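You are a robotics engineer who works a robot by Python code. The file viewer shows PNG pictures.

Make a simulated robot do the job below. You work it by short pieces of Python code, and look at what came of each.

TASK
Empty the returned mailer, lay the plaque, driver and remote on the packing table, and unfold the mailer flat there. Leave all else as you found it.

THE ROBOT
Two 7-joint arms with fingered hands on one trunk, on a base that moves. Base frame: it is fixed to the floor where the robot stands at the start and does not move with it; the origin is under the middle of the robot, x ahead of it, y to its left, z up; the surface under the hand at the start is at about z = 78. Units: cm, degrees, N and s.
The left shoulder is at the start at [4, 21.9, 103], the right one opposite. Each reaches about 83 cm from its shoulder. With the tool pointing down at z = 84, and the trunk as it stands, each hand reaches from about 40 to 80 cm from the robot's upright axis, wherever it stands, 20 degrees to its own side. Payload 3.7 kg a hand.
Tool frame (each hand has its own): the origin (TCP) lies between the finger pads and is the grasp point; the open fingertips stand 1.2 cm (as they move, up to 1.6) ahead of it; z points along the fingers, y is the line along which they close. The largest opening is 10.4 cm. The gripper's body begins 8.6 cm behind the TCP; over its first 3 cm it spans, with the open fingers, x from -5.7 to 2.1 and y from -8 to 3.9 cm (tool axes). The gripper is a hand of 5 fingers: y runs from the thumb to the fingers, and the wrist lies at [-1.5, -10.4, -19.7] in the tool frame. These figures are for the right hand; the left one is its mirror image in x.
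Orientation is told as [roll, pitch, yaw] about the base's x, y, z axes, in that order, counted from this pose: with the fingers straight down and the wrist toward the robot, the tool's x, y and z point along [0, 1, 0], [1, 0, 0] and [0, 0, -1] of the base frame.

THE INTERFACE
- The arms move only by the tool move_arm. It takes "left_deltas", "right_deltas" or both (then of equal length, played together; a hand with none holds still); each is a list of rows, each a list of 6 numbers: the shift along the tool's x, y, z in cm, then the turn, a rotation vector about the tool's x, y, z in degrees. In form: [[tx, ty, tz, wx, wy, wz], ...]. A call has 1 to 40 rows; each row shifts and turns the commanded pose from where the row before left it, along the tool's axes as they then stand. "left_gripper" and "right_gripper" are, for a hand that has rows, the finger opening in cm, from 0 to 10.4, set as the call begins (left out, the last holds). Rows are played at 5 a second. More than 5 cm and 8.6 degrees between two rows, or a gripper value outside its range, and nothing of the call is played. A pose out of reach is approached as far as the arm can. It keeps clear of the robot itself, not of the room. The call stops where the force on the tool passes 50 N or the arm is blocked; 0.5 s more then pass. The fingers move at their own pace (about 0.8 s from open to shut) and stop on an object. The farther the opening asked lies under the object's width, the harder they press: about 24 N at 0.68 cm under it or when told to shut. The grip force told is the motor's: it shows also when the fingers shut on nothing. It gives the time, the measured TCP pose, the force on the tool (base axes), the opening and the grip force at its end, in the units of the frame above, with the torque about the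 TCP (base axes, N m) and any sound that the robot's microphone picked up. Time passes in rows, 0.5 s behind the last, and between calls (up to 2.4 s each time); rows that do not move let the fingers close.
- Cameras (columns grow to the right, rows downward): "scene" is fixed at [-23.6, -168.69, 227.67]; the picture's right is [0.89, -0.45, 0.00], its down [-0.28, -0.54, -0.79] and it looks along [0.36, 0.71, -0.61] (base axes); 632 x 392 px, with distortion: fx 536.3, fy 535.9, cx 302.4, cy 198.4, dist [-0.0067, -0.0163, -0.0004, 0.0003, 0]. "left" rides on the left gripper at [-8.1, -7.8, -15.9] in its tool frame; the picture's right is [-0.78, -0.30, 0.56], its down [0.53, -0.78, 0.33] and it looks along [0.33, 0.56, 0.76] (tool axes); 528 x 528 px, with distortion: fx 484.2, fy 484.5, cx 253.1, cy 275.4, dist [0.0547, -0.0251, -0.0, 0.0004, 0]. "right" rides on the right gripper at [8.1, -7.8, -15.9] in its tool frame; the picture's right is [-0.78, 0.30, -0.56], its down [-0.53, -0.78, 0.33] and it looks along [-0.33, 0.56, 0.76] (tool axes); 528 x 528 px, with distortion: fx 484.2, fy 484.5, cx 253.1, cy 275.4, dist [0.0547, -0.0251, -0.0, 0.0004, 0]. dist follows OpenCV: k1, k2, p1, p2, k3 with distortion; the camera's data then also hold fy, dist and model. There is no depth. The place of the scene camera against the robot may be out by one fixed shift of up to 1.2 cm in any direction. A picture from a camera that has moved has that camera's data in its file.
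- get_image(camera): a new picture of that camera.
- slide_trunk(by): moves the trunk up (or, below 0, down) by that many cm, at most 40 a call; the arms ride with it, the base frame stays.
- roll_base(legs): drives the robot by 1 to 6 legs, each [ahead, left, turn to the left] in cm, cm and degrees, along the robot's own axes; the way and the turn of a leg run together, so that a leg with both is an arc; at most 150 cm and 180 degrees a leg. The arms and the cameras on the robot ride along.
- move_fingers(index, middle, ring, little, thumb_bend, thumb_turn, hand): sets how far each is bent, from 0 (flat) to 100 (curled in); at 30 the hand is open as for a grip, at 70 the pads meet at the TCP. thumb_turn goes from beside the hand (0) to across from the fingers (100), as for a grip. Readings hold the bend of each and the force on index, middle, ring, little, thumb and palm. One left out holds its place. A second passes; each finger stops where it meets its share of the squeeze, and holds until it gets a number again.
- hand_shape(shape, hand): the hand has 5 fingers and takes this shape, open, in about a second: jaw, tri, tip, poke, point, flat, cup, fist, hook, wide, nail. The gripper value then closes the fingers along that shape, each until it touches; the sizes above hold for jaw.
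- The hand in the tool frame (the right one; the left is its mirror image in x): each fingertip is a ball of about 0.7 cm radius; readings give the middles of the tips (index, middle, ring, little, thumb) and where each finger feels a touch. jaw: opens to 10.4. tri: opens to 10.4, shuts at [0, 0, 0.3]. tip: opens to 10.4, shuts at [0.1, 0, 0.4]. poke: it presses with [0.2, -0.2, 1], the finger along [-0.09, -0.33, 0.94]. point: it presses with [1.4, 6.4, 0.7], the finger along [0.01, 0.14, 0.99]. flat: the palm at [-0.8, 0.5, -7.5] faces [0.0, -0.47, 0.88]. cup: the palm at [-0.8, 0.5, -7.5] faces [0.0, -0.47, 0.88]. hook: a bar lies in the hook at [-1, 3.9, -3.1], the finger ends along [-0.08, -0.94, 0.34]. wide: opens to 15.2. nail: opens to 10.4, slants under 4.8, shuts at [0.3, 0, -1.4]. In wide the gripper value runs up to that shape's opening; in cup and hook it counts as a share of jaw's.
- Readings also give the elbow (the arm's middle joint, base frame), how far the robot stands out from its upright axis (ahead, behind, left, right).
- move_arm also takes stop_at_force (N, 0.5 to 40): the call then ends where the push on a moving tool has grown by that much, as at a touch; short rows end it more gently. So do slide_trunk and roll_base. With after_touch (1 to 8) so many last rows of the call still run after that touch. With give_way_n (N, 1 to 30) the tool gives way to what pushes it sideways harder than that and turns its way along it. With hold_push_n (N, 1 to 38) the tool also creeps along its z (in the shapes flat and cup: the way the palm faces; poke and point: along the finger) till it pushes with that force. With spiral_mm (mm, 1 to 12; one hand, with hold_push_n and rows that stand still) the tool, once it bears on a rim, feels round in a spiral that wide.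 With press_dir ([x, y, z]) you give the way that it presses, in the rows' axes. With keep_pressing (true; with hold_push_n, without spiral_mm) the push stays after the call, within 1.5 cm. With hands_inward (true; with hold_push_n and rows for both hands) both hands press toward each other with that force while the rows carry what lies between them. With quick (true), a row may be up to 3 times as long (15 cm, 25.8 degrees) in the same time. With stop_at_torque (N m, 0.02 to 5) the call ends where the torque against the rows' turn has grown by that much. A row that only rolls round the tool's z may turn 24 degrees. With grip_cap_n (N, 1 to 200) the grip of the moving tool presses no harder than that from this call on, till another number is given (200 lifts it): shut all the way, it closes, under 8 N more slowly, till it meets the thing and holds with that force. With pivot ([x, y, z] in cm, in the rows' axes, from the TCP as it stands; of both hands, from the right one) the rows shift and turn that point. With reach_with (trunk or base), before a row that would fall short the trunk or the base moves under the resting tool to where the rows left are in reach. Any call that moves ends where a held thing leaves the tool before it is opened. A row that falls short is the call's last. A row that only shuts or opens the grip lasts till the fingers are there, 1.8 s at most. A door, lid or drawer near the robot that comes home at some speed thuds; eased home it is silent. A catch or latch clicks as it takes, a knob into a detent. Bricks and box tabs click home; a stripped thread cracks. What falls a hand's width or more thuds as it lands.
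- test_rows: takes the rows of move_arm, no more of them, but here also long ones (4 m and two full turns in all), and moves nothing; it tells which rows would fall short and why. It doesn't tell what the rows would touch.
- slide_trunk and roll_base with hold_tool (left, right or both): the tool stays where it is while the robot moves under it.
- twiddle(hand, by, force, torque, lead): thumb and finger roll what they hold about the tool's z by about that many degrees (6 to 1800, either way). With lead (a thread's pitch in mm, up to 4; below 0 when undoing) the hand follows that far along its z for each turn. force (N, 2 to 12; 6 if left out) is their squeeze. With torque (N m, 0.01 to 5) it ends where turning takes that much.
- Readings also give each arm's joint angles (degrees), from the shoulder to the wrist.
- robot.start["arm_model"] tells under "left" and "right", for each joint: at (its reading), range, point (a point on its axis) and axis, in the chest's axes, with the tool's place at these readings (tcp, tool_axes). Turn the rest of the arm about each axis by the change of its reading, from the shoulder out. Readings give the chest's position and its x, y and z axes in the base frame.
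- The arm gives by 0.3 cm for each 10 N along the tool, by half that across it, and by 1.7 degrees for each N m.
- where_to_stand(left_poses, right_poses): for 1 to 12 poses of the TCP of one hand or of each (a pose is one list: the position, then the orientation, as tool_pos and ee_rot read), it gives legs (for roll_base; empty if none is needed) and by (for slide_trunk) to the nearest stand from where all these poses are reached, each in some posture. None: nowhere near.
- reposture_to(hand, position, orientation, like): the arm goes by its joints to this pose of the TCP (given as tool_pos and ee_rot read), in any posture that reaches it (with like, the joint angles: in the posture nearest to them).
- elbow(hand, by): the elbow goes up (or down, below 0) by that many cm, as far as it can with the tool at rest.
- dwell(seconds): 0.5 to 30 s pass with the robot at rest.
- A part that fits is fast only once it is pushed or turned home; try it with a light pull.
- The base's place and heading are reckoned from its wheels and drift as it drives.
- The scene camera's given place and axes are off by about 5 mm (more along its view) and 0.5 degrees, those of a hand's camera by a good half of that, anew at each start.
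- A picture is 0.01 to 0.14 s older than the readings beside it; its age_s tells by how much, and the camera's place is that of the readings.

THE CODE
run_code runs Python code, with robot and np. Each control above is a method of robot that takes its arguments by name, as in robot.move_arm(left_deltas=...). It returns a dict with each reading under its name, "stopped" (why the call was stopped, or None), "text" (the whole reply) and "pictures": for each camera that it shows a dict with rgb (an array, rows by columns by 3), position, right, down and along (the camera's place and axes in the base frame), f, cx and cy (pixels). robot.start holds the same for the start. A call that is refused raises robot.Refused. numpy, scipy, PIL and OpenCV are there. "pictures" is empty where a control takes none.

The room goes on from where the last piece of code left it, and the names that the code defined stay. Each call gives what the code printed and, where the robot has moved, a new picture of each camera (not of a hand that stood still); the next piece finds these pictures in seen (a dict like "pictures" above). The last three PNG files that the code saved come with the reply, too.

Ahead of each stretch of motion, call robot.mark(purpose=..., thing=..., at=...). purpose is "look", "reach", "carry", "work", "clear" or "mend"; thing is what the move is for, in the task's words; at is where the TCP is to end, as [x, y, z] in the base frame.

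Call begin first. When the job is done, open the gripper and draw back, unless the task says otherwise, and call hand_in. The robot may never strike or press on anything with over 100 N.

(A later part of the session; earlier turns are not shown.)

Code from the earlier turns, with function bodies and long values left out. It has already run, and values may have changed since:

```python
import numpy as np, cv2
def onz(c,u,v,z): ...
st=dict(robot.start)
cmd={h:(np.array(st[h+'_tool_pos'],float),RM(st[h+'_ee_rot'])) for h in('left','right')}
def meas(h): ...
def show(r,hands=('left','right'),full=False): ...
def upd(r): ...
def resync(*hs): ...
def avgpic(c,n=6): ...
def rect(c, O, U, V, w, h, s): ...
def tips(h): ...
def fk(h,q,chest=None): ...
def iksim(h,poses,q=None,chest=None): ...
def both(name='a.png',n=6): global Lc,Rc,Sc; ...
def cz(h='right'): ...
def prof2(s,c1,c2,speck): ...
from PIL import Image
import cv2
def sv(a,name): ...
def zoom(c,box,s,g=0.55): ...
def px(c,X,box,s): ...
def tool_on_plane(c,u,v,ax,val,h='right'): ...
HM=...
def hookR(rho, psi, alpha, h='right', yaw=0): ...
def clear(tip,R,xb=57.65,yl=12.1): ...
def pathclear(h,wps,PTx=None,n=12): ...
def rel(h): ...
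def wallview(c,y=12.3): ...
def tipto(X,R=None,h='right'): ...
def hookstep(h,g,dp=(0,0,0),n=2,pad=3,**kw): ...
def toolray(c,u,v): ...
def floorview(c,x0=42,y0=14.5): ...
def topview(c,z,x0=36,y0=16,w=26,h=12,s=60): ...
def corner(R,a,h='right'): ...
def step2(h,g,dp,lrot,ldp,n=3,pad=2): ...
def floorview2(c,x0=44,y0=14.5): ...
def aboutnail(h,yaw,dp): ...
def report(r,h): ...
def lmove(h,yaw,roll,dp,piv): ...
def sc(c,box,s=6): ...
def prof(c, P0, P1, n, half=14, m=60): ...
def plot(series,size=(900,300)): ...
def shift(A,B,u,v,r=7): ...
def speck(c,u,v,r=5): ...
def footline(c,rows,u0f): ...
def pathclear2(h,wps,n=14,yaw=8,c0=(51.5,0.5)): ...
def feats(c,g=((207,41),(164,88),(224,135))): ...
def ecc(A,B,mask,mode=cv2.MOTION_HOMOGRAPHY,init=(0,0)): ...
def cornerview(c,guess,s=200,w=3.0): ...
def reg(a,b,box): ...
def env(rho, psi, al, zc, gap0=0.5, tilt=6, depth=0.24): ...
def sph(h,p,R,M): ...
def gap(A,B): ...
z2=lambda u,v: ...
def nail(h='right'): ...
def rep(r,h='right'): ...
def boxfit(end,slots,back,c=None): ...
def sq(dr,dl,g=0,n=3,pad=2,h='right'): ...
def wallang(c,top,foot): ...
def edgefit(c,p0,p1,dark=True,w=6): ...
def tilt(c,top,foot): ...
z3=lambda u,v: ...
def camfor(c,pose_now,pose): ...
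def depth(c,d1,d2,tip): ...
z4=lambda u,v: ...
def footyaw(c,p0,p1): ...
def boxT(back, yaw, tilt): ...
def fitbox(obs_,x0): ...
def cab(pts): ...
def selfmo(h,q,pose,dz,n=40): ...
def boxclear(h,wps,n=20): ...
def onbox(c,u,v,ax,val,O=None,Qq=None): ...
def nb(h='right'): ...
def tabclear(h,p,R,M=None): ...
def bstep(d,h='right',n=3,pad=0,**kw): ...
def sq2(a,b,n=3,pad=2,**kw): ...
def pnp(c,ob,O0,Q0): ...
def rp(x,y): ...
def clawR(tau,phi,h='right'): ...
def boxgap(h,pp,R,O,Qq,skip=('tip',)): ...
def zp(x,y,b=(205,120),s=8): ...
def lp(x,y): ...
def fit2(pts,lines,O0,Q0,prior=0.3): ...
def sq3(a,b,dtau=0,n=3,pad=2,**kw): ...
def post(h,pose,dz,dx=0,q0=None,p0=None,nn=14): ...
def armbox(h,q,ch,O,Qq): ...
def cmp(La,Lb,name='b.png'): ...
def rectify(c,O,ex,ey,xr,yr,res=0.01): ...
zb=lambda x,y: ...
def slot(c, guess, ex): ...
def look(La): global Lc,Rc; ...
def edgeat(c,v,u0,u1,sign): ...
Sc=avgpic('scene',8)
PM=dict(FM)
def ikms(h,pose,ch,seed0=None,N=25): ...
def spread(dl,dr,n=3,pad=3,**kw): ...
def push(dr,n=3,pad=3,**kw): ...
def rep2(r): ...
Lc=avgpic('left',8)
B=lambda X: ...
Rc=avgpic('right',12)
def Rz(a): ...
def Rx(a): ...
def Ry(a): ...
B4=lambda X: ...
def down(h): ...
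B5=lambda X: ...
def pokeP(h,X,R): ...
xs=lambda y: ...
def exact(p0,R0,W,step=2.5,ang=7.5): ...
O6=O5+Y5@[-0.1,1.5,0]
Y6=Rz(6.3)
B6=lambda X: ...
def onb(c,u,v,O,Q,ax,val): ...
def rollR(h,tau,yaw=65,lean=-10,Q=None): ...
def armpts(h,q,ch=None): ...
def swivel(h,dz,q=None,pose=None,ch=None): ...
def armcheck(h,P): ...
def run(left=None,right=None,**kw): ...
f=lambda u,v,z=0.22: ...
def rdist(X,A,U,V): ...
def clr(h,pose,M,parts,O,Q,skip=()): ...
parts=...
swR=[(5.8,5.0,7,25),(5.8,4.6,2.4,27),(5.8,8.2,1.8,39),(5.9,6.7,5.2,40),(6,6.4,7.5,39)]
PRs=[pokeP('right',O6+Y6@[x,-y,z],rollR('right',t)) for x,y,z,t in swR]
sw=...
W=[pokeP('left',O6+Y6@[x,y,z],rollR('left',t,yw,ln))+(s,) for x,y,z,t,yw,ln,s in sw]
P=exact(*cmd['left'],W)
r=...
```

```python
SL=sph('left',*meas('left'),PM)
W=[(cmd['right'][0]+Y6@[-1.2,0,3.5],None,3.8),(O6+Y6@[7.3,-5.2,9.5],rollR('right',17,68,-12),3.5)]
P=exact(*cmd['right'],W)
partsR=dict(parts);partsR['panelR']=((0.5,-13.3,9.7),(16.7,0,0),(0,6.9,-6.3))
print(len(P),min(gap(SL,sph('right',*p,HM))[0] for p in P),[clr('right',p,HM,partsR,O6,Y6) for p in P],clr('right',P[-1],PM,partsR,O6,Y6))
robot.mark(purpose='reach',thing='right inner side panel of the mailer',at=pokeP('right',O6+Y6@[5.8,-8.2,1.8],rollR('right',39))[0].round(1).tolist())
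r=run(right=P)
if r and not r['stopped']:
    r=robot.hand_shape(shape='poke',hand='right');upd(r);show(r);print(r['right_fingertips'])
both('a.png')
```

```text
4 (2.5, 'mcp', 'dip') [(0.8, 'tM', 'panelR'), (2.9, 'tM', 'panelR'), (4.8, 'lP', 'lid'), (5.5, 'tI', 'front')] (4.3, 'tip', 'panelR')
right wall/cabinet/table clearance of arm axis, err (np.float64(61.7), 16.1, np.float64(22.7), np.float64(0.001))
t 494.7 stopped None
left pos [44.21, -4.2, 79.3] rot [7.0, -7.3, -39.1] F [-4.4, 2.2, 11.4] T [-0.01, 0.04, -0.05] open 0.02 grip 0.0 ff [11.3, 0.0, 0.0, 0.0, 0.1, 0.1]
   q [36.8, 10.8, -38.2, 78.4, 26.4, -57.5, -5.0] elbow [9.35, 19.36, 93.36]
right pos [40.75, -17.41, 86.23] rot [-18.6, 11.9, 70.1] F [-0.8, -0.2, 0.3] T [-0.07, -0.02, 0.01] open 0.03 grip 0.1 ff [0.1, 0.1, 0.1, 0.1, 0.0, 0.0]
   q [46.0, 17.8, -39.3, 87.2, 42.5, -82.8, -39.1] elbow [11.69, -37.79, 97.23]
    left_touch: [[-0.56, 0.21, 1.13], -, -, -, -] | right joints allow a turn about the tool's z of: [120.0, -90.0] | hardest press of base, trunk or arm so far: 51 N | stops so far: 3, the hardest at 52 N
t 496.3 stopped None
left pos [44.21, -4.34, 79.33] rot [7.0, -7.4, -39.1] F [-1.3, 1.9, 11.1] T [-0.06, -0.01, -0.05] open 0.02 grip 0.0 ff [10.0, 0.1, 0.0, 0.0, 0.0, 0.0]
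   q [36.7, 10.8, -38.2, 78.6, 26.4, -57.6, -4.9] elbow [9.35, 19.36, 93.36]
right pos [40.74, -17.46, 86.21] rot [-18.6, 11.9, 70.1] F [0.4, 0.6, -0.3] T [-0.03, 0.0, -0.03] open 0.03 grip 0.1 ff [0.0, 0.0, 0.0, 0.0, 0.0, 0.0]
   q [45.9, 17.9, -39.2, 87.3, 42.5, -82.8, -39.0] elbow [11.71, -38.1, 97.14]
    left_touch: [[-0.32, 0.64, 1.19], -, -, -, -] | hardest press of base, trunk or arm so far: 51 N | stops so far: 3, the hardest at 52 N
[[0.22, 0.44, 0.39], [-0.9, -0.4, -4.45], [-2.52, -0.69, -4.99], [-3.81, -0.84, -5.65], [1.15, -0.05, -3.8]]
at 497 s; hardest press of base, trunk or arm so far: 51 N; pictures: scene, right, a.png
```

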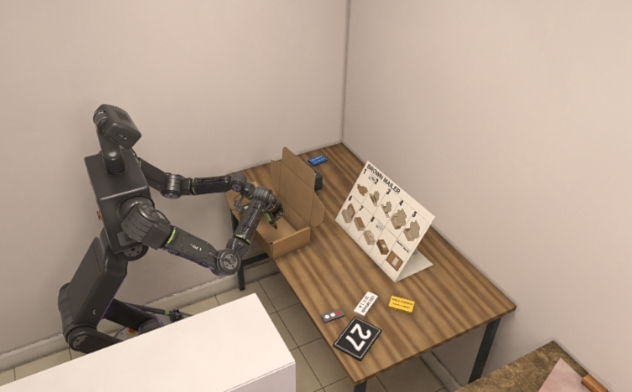

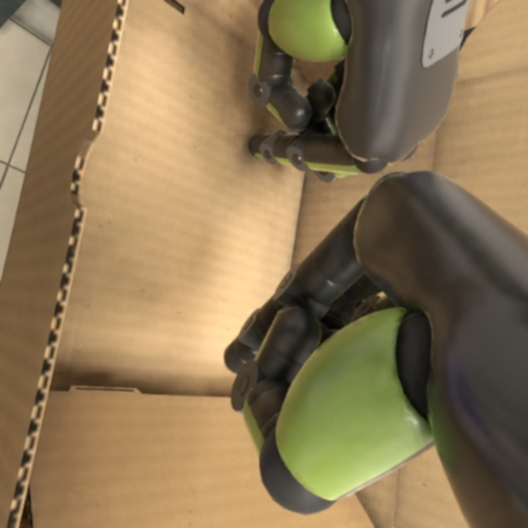

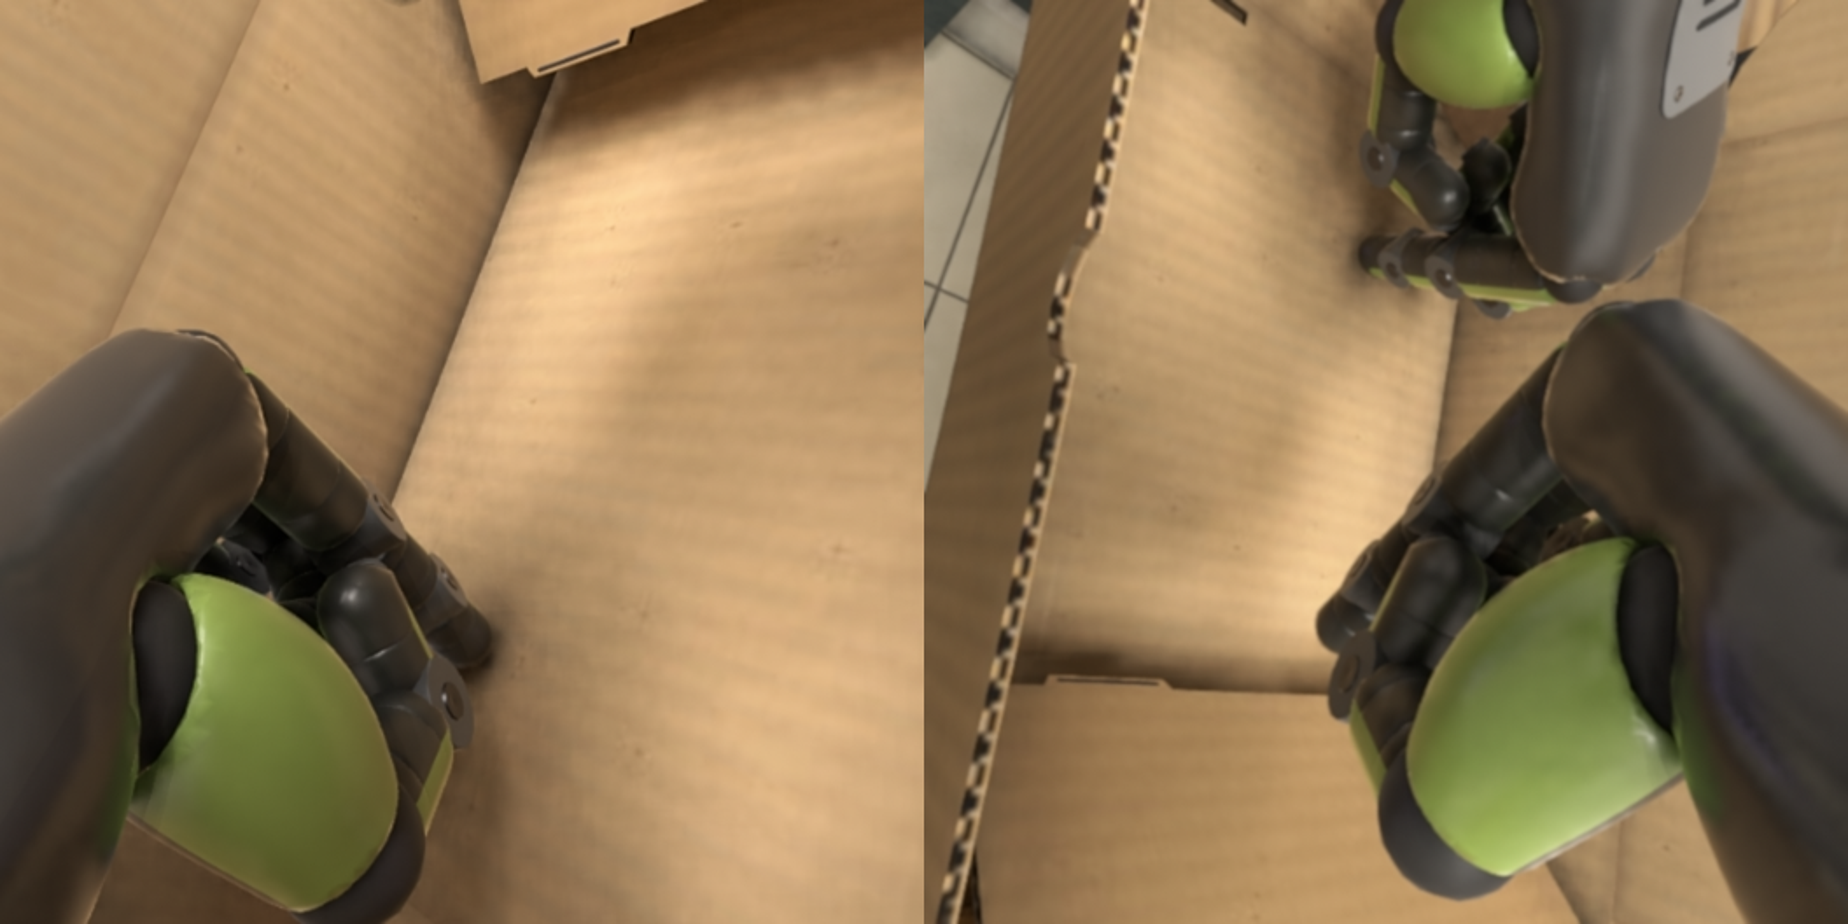

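```python
for z in (3,3.5,4): print(z,'Rc',B6(onz(Rc,*rp(1172,688),77.97+z)),B6(onz(Rc,*rp(1328,693),77.97+z)),B6(onz(Rc,*rp(1043,685),77.97+z)),'Lc',B6(onz(Lc,*lp(482,83),77.97+z)),B6(onz(Lc,*lp(700,2),77.97+z)))
print('notch',B6(onz(Rc,*rp(1098,228),86.9)),B6(onz(Rc,*rp(1072,367),86.9)),'rim',B6(onz(Rc,*rp(1138,5),86.9)),B6(onz(Rc,*rp(950,915),86.9)))
```

```text
3 Rc [ 6.14 -7.41  3.  ] [11.64 -7.39  3.  ] [ 2.71 -7.44  3.  ] Lc [16.98 -7.36  3.  ] [ 9.95 -7.41  3.  ]
3.5 Rc [ 5.82 -7.33  3.5 ] [11.17 -7.31  3.5 ] [ 2.48 -7.35  3.5 ] Lc [16.2  -6.76  3.5 ] [ 9.46 -6.81  3.5 ]
4 Rc [ 5.49 -7.24  4.  ] [10.7  -7.22  4.  ] [ 2.24 -7.27  4.  ] Lc [15.43 -6.15  4.  ] [ 8.97 -6.2   4.  ]
notch [-0.76  0.99  8.93] [-0.73 -1.37  8.93] rim [-0.83  4.91  8.93] [-0.79 -9.77  8.93]
at 497 s; hardest press of base, trunk or arm so far: 51 N; pictures: none, as the robot has not moved
```

```python
sw=[(6.2,5.4,4.5,24,65,3.5),(6.2,5.6,2.0,30,65,3),(6.2,7.3,1.6,36,65,2),(6.2,8.6,1.55,42,65,2),(6.2,8.6,1.55,42,65,2),(6.2,8.0,2.7,42,65,2),(6.3,7.3,4.2,42,65,2),(6.6,6.9,5.8,39,65,2),(7.3,8.3,7.3,32,65,2.5),(8.1,10.5,8.3,25,65,2.6),(8.8,13.4,8.6,18,63,3.1),(8.8,16.3,8.3,14,60,3),(8.8,19,7.3,12,56,3)]
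W=[pokeP('right',O6+Y6@[x,-y,z],rollR('right',t,yw))+(s,) for x,y,z,t,yw,s in sw]
P=exact(*cmd['right'],W);SL=sph('left',*meas('left'),PM);g=min(gap(SL,sph('right',*p,PM))[0] for p in P)
print(len(P),g,min(clr('right',p,PM,parts,O6,Y6) for p in P))
if g[0]>1.2:
    robot.mark(purpose='work',thing='right side wall of the mailer, to unfold it',at=W[-1][0].round(1).tolist())
    r=run(right=P);rel('right')
    both('a.png');Image.fromarray(zoom(Sc,(210,150,350,290),7,0.8)).save('b.png')
```

```text
15 (2.9, 'cam', 'cam') (1.6, 'tM', 'front')
right wall/cabinet/table clearance of arm axis, err (np.float64(54.3), 10.0, np.float64(22.8), np.float64(0.001))
t 500.2 stopped None
left pos [44.4, -4.38, 79.17] rot [7.0, -7.4, -39.0] F [1.5, -0.4, 10.2] T [-0.02, 0.06, -0.01] open 0.02 grip 0.1 ff [9.9, 0.0, 0.0, 0.1, 0.0, 0.0]
   q [36.6, 10.7, -38.2, 78.3, 26.2, -57.3, -4.9] elbow [9.12, 19.32, 93.27]
right pos [43.59, -31.68, 85.04] rot [-15.6, 5.4, 60.4] F [0.3, 1.5, 0.4] T [0.03, -0.03, -0.02] open 0.03 grip 0.0 ff [1.7, 1.5, 0.0, 0.0, 0.0, 0.1]
   q [41.4, 29.5, -25.9, 80.4, 53.0, -75.9, -48.4] elbow [8.8, -44.11, 97.38]
    left_touch: [[-0.6, -0.57, 0.77], -, -, -, -] | right_touch: [[-0.07, -0.59, 0.0], [-0.79, 0.78, -2.42], -, -, -] | right joints allow a turn about the tool's z of: [200.0, -80.0] | hardest press of base, trunk or arm so far: 51 N | stops so far: 3, the hardest at 52 N
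  finger 0 F 1.7 at [ 43.36 -32.22  85.11] rel tool [-0.34 -0.31 -0.12] rel base [ 0.11 -0.4   0.24] |r| 0.48
  finger 1 F 1.5 at [ 44.19 -30.85  87.5 ] rel tool [0.07 1.02 2.22] rel base [ 0.86  0.44 -2.24] |r| 2.44
at 500 s; hardest press of base, trunk or arm so far: 51 N; pictures: scene, right, a.png, b.png
```

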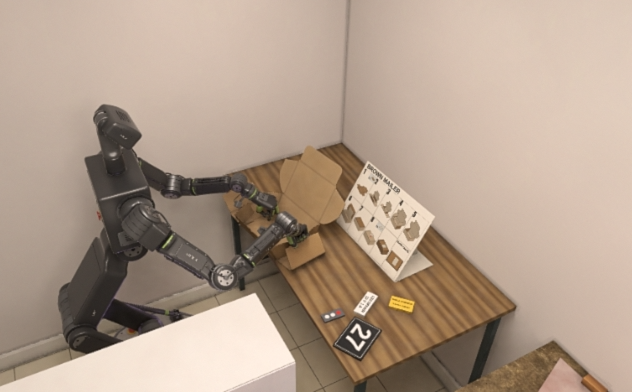

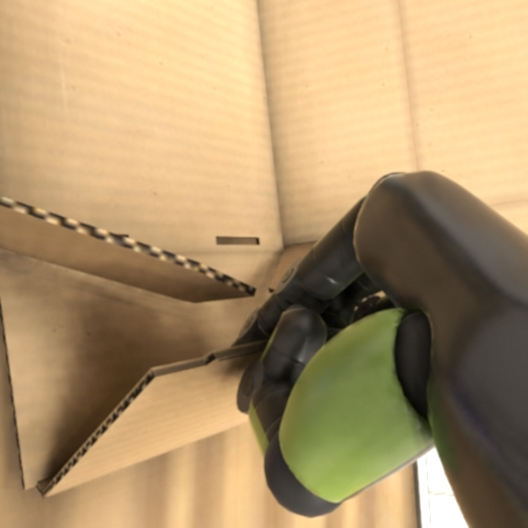

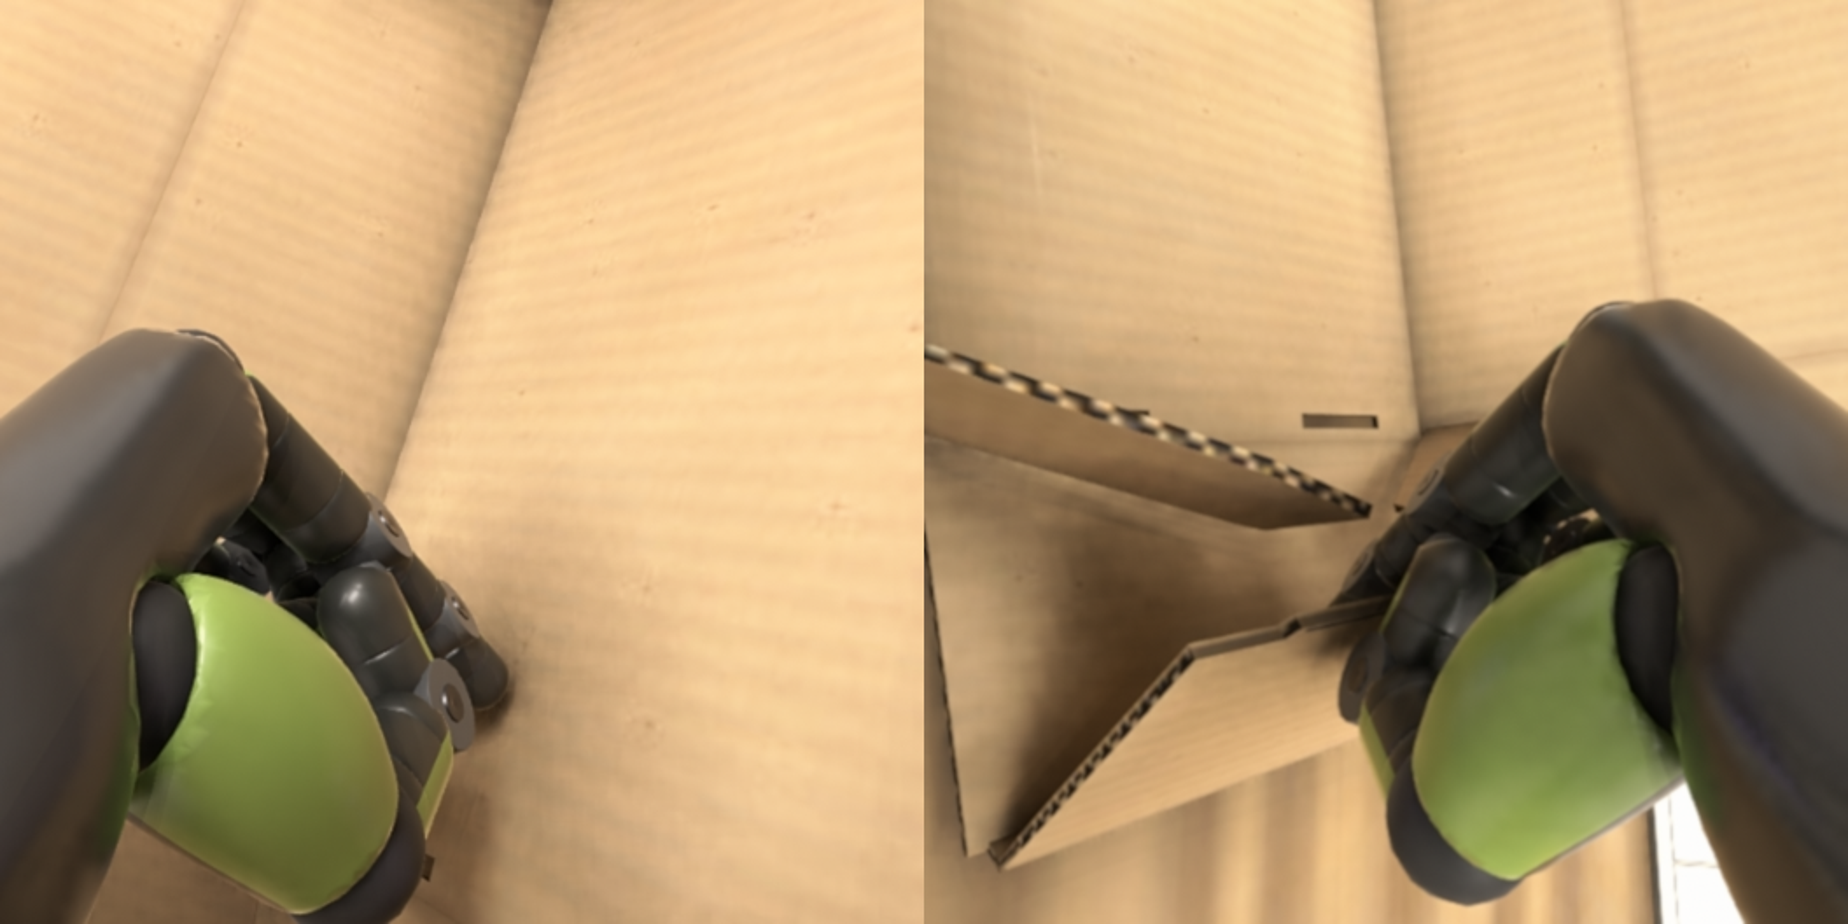

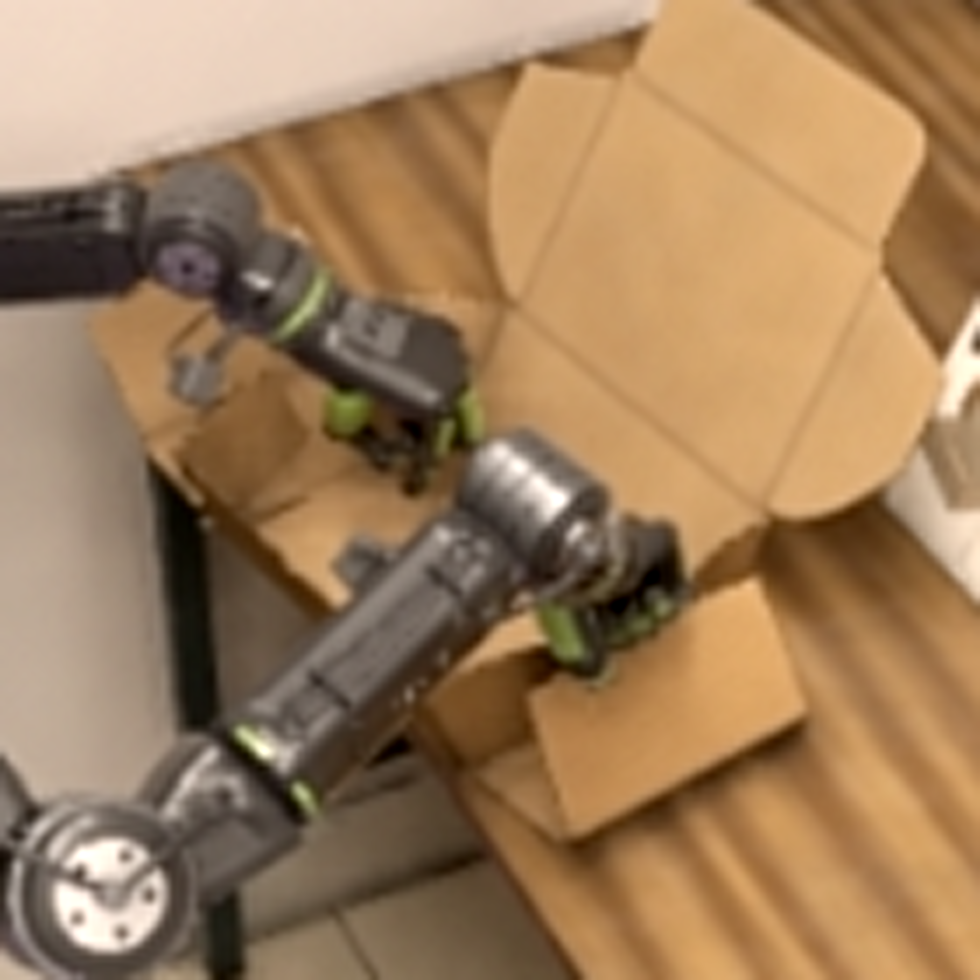

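```python
A_=onz(Rc,*rp(1378,2),78.19);B_=onz(Rc,*rp(1420,435),78.19);C_=onz(Lc,*lp(552,2),78.19);D_=onz(Lc,*lp(388,500),78.19)
print('back edge',A_,B_,C_,D_,np.degrees(np.arctan2(-(D_-B_)[0],(D_-B_)[1])),np.degrees(np.arctan2(-(A_-B_)[0],(A_-B_)[1])))
print('slot',onz(Rc,*rp(1303,421),78.19),onz(Rc,*rp(1377,422),78.19),'crease',onz(Rc,*rp(1230,440),78.19),onz(Rc,*rp(926,432),78.19),'outer end',onz(Rc,*rp(967,856),78.2))
yw=np.degrees(np.arctan2(-(D_-B_)[0],(D_-B_)[1]));Y7=Rz(yw);O7=B_-Y7@[17.5,-13.2,0.22];print(O7,yw);B7=lambda X:(Y7.T@(np.array(X)-O7)).round(2)
sp=lambda x,y:(210+x/7,150+y/7)
for nm,(x,y),yy in (('creaseL',(515,305),12.6),('creaseR',(765,512),-12.6),('lidL',(628,75),12.3),('lidR',(880,258),-12.3),('flapR',(922,135),-11.3),('dustR',(938,380),-20.3),('dustL',(530,67),20.3)):
    b=onb(Sc,*sp(x,y),O7,Y7,1,yy);print(nm,b,(O7+Y7@b).round(1))
for z in (6.5,7,7.5,8,8.5): print(z,B7(onz(Rc,*rp(1622,2),77.97+z)),B7(onz(Rc,*rp(1655,290),77.97+z)),B7(onz(Lc,*lp(243,2),77.97+z)))
print('card',onz(Rc,*rp(1652,800),77.97),onz(Rc,*rp(1657,920),77.97))
print(B7(tips('right')[0]),B7([44.19,-30.85,87.5]),[B7(onz(Rc,*rp(1188,648),77.97+z)) for z in (8,8.5,9)])
```

```text
back edge [51.02 -7.59 78.19] [ 53.8  -24.16  78.19] [ 53.36 -24.04  78.19] [50.13 -6.76 78.19] 11.92034359996958 9.533633754991676
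slot [ 47.9  -24.73  78.19] [ 51.43 -24.1   78.19] crease [ 45.   -25.88  78.19] [ 36.53 -27.17  78.19] outer end [ 38.4  -36.63  78.2 ]
[ 33.95 -14.86  77.97] 11.92034359996958
creaseL [23.08 12.6   7.85] [53.9  2.2 85.8]
creaseR [ 22.25 -12.6    7.93] [ 58.3 -22.6  85.9]
lidL [31.95 12.3  21.57] [62.7  3.8 99.5]
lidR [ 30.76 -12.3   22.25] [ 66.6 -20.5 100.2]
flapR [ 34.52 -11.3   28.63] [ 70.1 -18.8 106.6]
dustR [ 28.12 -20.3   19.57] [ 65.7 -28.9  97.5]
dustL [30.42 20.3  18.67] [59.5 11.3 96.6]
6.5 [25.58  2.88  6.5 ] [25.39 -8.59  6.5 ] [ 26.1 -11.7   6.5]
7 [24.45  2.25  7.  ] [24.27 -8.82  7.  ] [ 24.47 -10.47   7.  ]
7.5 [23.31  1.62  7.5 ] [23.14 -9.06  7.5 ] [22.85 -9.24  7.5 ]
8 [22.18  0.99  8.  ] [22.01 -9.29  8.  ] [21.22 -8.    8.  ]
8.5 [21.04  0.36  8.5 ] [20.88 -9.52  8.5 ] [19.59 -6.77  8.5 ]
card [ 71.75 -39.49  77.97] [ 71.72 -44.94  77.97]
[  5.59 -18.52   6.91] [  6.71 -17.76   9.53] [array([  1.14, -17.58,   8.  ]), array([  0.81, -17.49,   8.5 ]), array([  0.49, -17.41,   9.  ])]
at 500 s; hardest press of base, trunk or arm so far: 51 N; pictures: none, as the robot has not moved
```

```python
Y7=Rz(9.5);O7=np.array([53.8,-24.16,77.97])-Y7@[17.55,-13.35,0];print(O7,B7(tips('right')[0]),B7(tips('left')[0]),B7([38.4,-36.63,78.2]))
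Lc_ref=Lc
sw=[(7.2,21,7.7,12,50,3),(7.8,23.3,7.8,12,43,3),(8.4,26.3,6.8,10,34,3.3),(8.8,28.7,4.4,8,26,3.5),(8.8,29.8,1.3,8,20,3.5)]
W=[pokeP('right',O7+Y7@[x,-y,z],rollR('right',t,yw,Q=Y7))+(s,) for x,y,z,t,yw,s in sw]
P=exact(*cmd['right'],W)
for dz in (0,-3,-5,-7):
    q=swivel('right',dz) if dz else None
    o=iksim('right',P,q);print(dz,len(P),[round(cab(fk('right',x[0])[2]),1) for x in o],o[0][1].round(),o[-1][1].round(),o[-1][0].round())
```

```text
[ 34.29 -13.89  77.97] [  5.88 -19.17   6.91] [10.74  8.07  1.04] [  0.3  -23.11   0.23]
0 7 [9.2, 8.8, 8.5, 8.3, 8.3, 8.3, 8.4] [  9. -45.  98.] [  6. -45.  96.] [ 35.  30. -14.  66.  48. -55. -37.]
-3 7 [14.1, 13.6, 13.1, 12.6, 12.1, 11.5, 11.3] [  9. -40.  95.] [  7. -40.  94.] [ 34.  18.   5.  66.  35. -64. -48.]
-5 7 [18.2, 17.3, 16.5, 15.8, 15.1, 14.5, 14.1] [ 10. -34.  94.] [  9. -35.  93.] [ 36.   8.  22.  66.  23. -69. -59.]
-7 7 [18.2, 17.3, 16.5, 15.8, 15.1, 14.5, 14.1] [ 10. -34.  94.] [  9. -35.  93.] [ 36.   8.  22.  66.  23. -69. -59.]
at 500 s; hardest press of base, trunk or arm so far: 51 N; pictures: none, as the robot has not moved
```

```python
robot.mark(purpose='work',thing='right side wall of the mailer, to unfold it',at=W[-1][0].round(1).tolist())
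r=robot.elbow(hand='right',by=-3.5);upd(r);show(r,('right',))
if not r['stopped']:
    r=run(right=P);rel('right')
both('a.png');Image.fromarray(zoom(Sc,(210,150,350,290),7,0.8)).save('b.png')
```

```text
t 501.4 stopped None
right pos [43.67, -31.41, 84.93] rot [-15.5, 5.5, 60.4] F [-0.6, 1.7, 0.2] T [0.04, 0.01, -0.03] open 0.03 grip 0.0 ff [3.2, 0.1, 0.1, 0.1, 2.2, 0.0]
   q [37.3, 16.7, -7.4, 80.1, 38.3, -86.1, -58.6] elbow [8.96, -38.48, 94.14]
    left_touch: [[-0.61, -0.18, 0.81], -, -, -, -] | right_touch: [[-0.01, -0.83, -0.1], -, -, -, [0.76, -0.78, -2.9]] | hardest press of base, trunk or arm so far: 51 N | stops so far: 3, the hardest at 52 N
right wall/cabinet/table clearance of arm axis, err (np.float64(68.6), 11.6, np.float64(19.9), np.float64(0.0))
t 504.1 stopped None
left pos [44.02, -4.53, 79.37] rot [6.9, -7.3, -39.1] F [-3.4, -0.3, 9.0] T [-0.05, -0.02, -0.03] open 0.02 grip 0.0 ff [9.5, 0.0, 0.0, 0.0, 0.1, 0.0]
   q [36.6, 10.7, -38.2, 78.3, 26.4, -57.3, -5.0] elbow [9.12, 19.32, 93.27]
right pos [47.18, -42.51, 79.24] rot [-12.3, -6.0, 29.0] F [0.5, 0.1, 1.3] T [0.0, 0.0, -0.03] open 0.03 grip 0.1 ff [1.8, 0.0, 0.0, 0.1, 0.1, 0.0]
   q [32.9, 18.2, 5.3, 67.6, 33.6, -63.2, -47.9] elbow [6.85, -39.09, 93.29]
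    left_touch: [[-0.51, 0.51, 1.05], -, -, -, -] | right_touch: [[0.61, -0.4, 0.9], -, -, -, -] | right joints allow a turn about the tool's z of: [140.0, -50.0] | hardest press of base, trunk or arm so far: 51 N | stops so far: 3, the hardest at 52 N
  finger 0 F 1.8 at [ 46.73 -42.3   78.19] rel tool [0.3  0.17 0.88] rel base [ 0.18  0.22 -0.9 ] |r| 0.95
at 504 s; hardest press of base, trunk or arm so far: 51 N; pictures: scene, right, a.png, b.png
```

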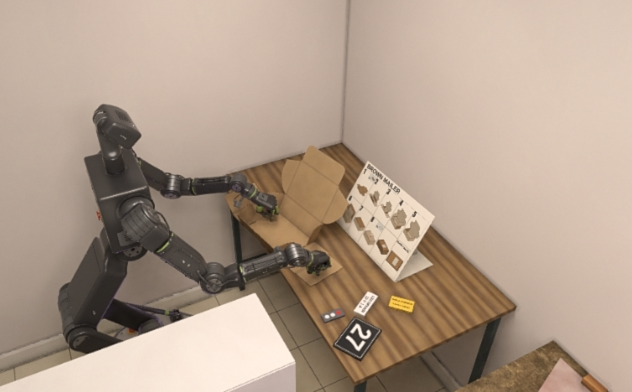

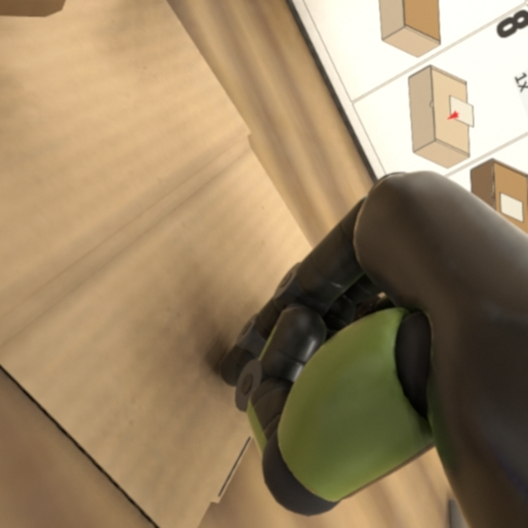

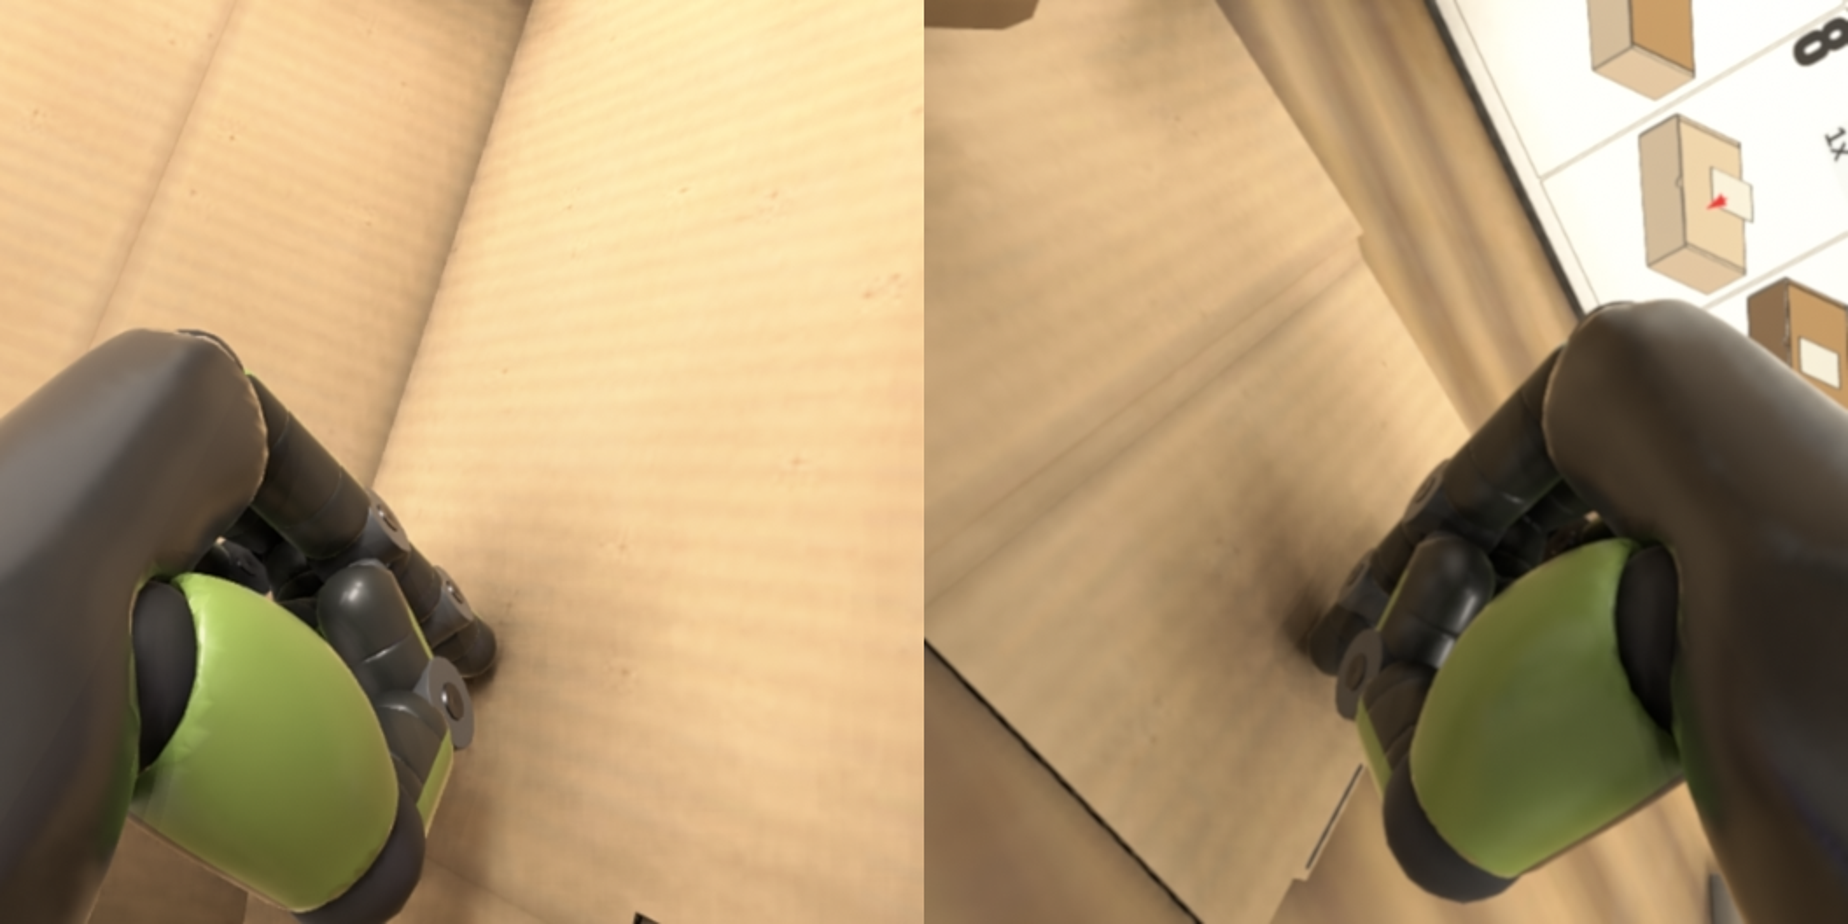

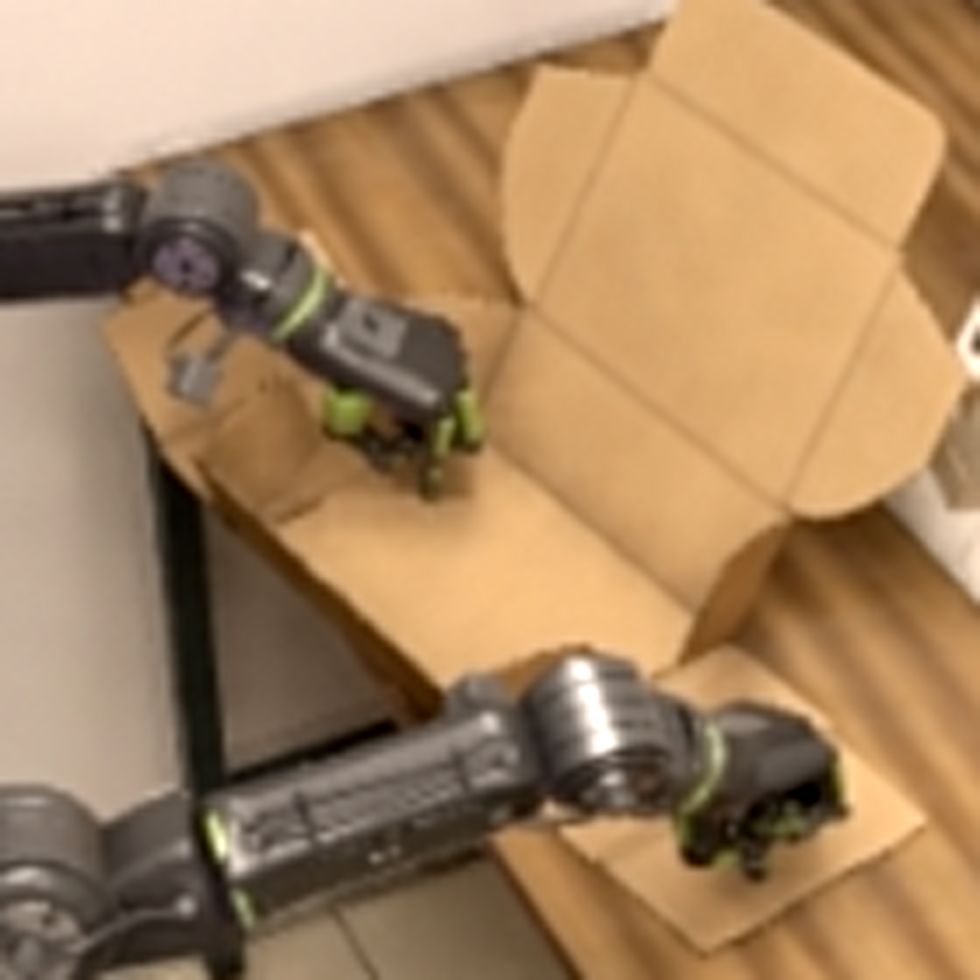

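```python
Rc=avgpic('right',16)
Image.fromarray(zoom(Rc,(190,90,310,200),10,0.9)).save('b.png')
g=lambda u,v,z=0.22:onz(Rc,*rp(u,v),77.97+z)
A_,B_=g(1218,2),g(1363,235);C_,D_=g(926,640),g(1200,921)
print('outer back edge',A_,B_,np.degrees(np.arctan2(-(A_-B_)[0],(A_-B_)[1])),'inner front edge',C_,D_,np.degrees(np.arctan2(-(C_-D_)[0],(C_-D_)[1])))
E_,F_=onz(Lc,*lp(533,2),78.19),onz(Lc,*lp(373,485),78.19);print('floor back',E_,F_,np.degrees(np.arctan2(-(F_-E_)[0],(F_-E_)[1])))
yw=np.degrees(np.arctan2(-(F_-B_)[0]-0.2,(F_-B_)[1]));print(yw)
Y8=Rz(yw);O8=B_-Y8@[17.7,-22.55,0.22];B8=lambda X:(Y8.T@(np.array(X)-O8)).round(2);print(O8)
print('crease1',B8(g(1355,238)),B8(g(926,563)),'crease2',B8(g(1362,260)),B8(g(926,608)),'inner back',B8(g(1470,428)),'front',B8(C_),B8(D_),'tab',B8(g(1308,879)),B8(g(1293,878)))
for nm,(x,y),yy in (('creaseL',(528,305),12.6),('creaseR',(787,510),-12.6),('lidL',(642,75),12.3),('lidR',(900,252),-12.3),('flapR',(943,135),-11.3),('dustR',(968,378),-20.3),('dustL',(540,68),20.3)):
    b=onb(Sc,*sp(x,y),O8,Y8,1,yy);print(nm,b,(O8+Y8@b).round(1))
print('card',g(1428,2,0),g(1580,315,0))
```

```text
outer back edge [ 55.8  -26.2   78.19] [ 57.4  -33.55  78.19] 12.259064122116191 inner front edge [ 39.97 -37.9   78.19] [ 41.58 -44.79  78.19] 13.141742111149348
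floor back [ 54.26 -24.29  78.19] [51.01 -7.03 78.19] 10.651963429223171
13.132522382471873
[ 35.04 -15.62  77.97]
crease1 [ 17.2  -22.46   0.22] [  0.58 -21.9    0.22] crease2 [ 16.85 -23.09   0.22] [  0.08 -22.44   0.22] inner back [ 16.83 -29.56   0.22] front [ -0.26 -22.82   0.22] [ -0.26 -29.89   0.22] tab [  1.86 -31.7    0.22] [  1.62 -31.34   0.22]
creaseL [23.11 12.6   7.81] [54.7  1.9 85.8]
creaseR [ 22.36 -12.6    7.72] [ 59.7 -22.8  85.7]
lidL [32.19 12.3  21.35] [63.6  3.7 99.3]
lidR [ 30.86 -12.3   22.27] [ 67.9 -20.6 100.2]
flapR [ 34.82 -11.3   28.12] [ 71.5 -18.7 106.1]
dustR [ 28.79 -20.3   18.94] [ 67.7 -28.8  96.9]
dustL [30.49 20.3  18.53] [60.1 11.1 96.5]
card [ 70.75 -24.94  77.97] [ 71.83 -39.59  77.97]
at 504 s; hardest press of base, trunk or arm so far: 51 N; pictures: b.png
```

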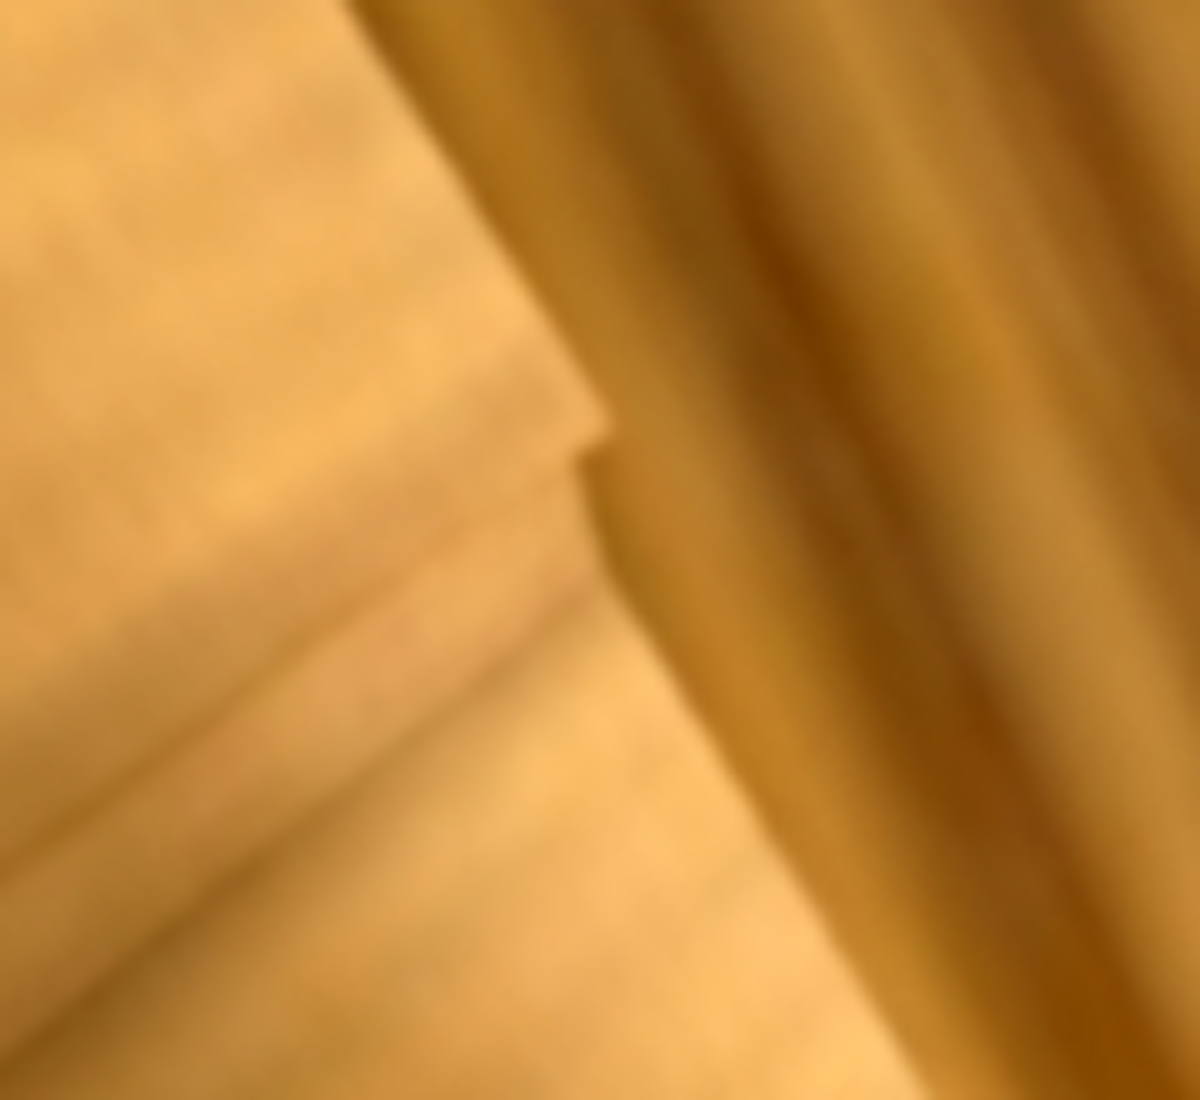

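```python
Y8=Rz(11.0);O8=np.array([57.15,-33.55,77.97])-Y8@[17.7,-22.55,0];print(O8,'centre',O8+Y8@[8.85,0,0],B8(F_),B8(E_),B8(tips('left')[0]),B8(tips('right')[0]))
im=rect(Sc,(-60,-7.4-9,135),(1,0,0),(0,0,-1),110,130,8);im=np.ascontiguousarray(im)
for x in range(-60,51,10): cv2.line(im,((x+60)*8,0),((x+60)*8,1040),(0,255,255),1);cv2.putText(im,str(x),((x+60)*8+2,14),0,0.5,(255,0,0),1)
for z in range(10,131,10): cv2.line(im,(0,(135-z)*8),(880,(135-z)*8),(0,255,255),1);cv2.putText(im,str(z),(2,(135-z)*8-2),0,0.5,(255,0,0),1)
S0=robot.start['pictures']['scene']
im2=np.ascontiguousarray(rect(S0,(-60,-9,135),(1,0,0),(0,0,-1),110,130,8))
for x in range(-60,51,10): cv2.line(im2,((x+60)*8,0),((x+60)*8,1040),(0,255,255),1)
for z in range(10,131,10): cv2.line(im2,(0,(135-z)*8),(880,(135-z)*8),(0,255,255),1)
Image.fromarray(np.hstack([im,im2])).save('a.png');print(robot.start['chest position'],st['chest position'],robot.start['stands out'])
```

```text
[ 35.47 -14.79  77.97] centre [ 44.16 -13.1   77.97] [16.74  4.65  0.22] [ 16.63 -12.91   0.22] [10.35  8.21  1.12] [  5.58 -29.33   1.13]
[0.16, -0.12, 102.89] [-14.96, -7.27, 117.46] [59.4, 41.2, 37.4, 54.5]
at 504 s; hardest press of base, trunk or arm so far: 51 N; pictures: a.png
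```

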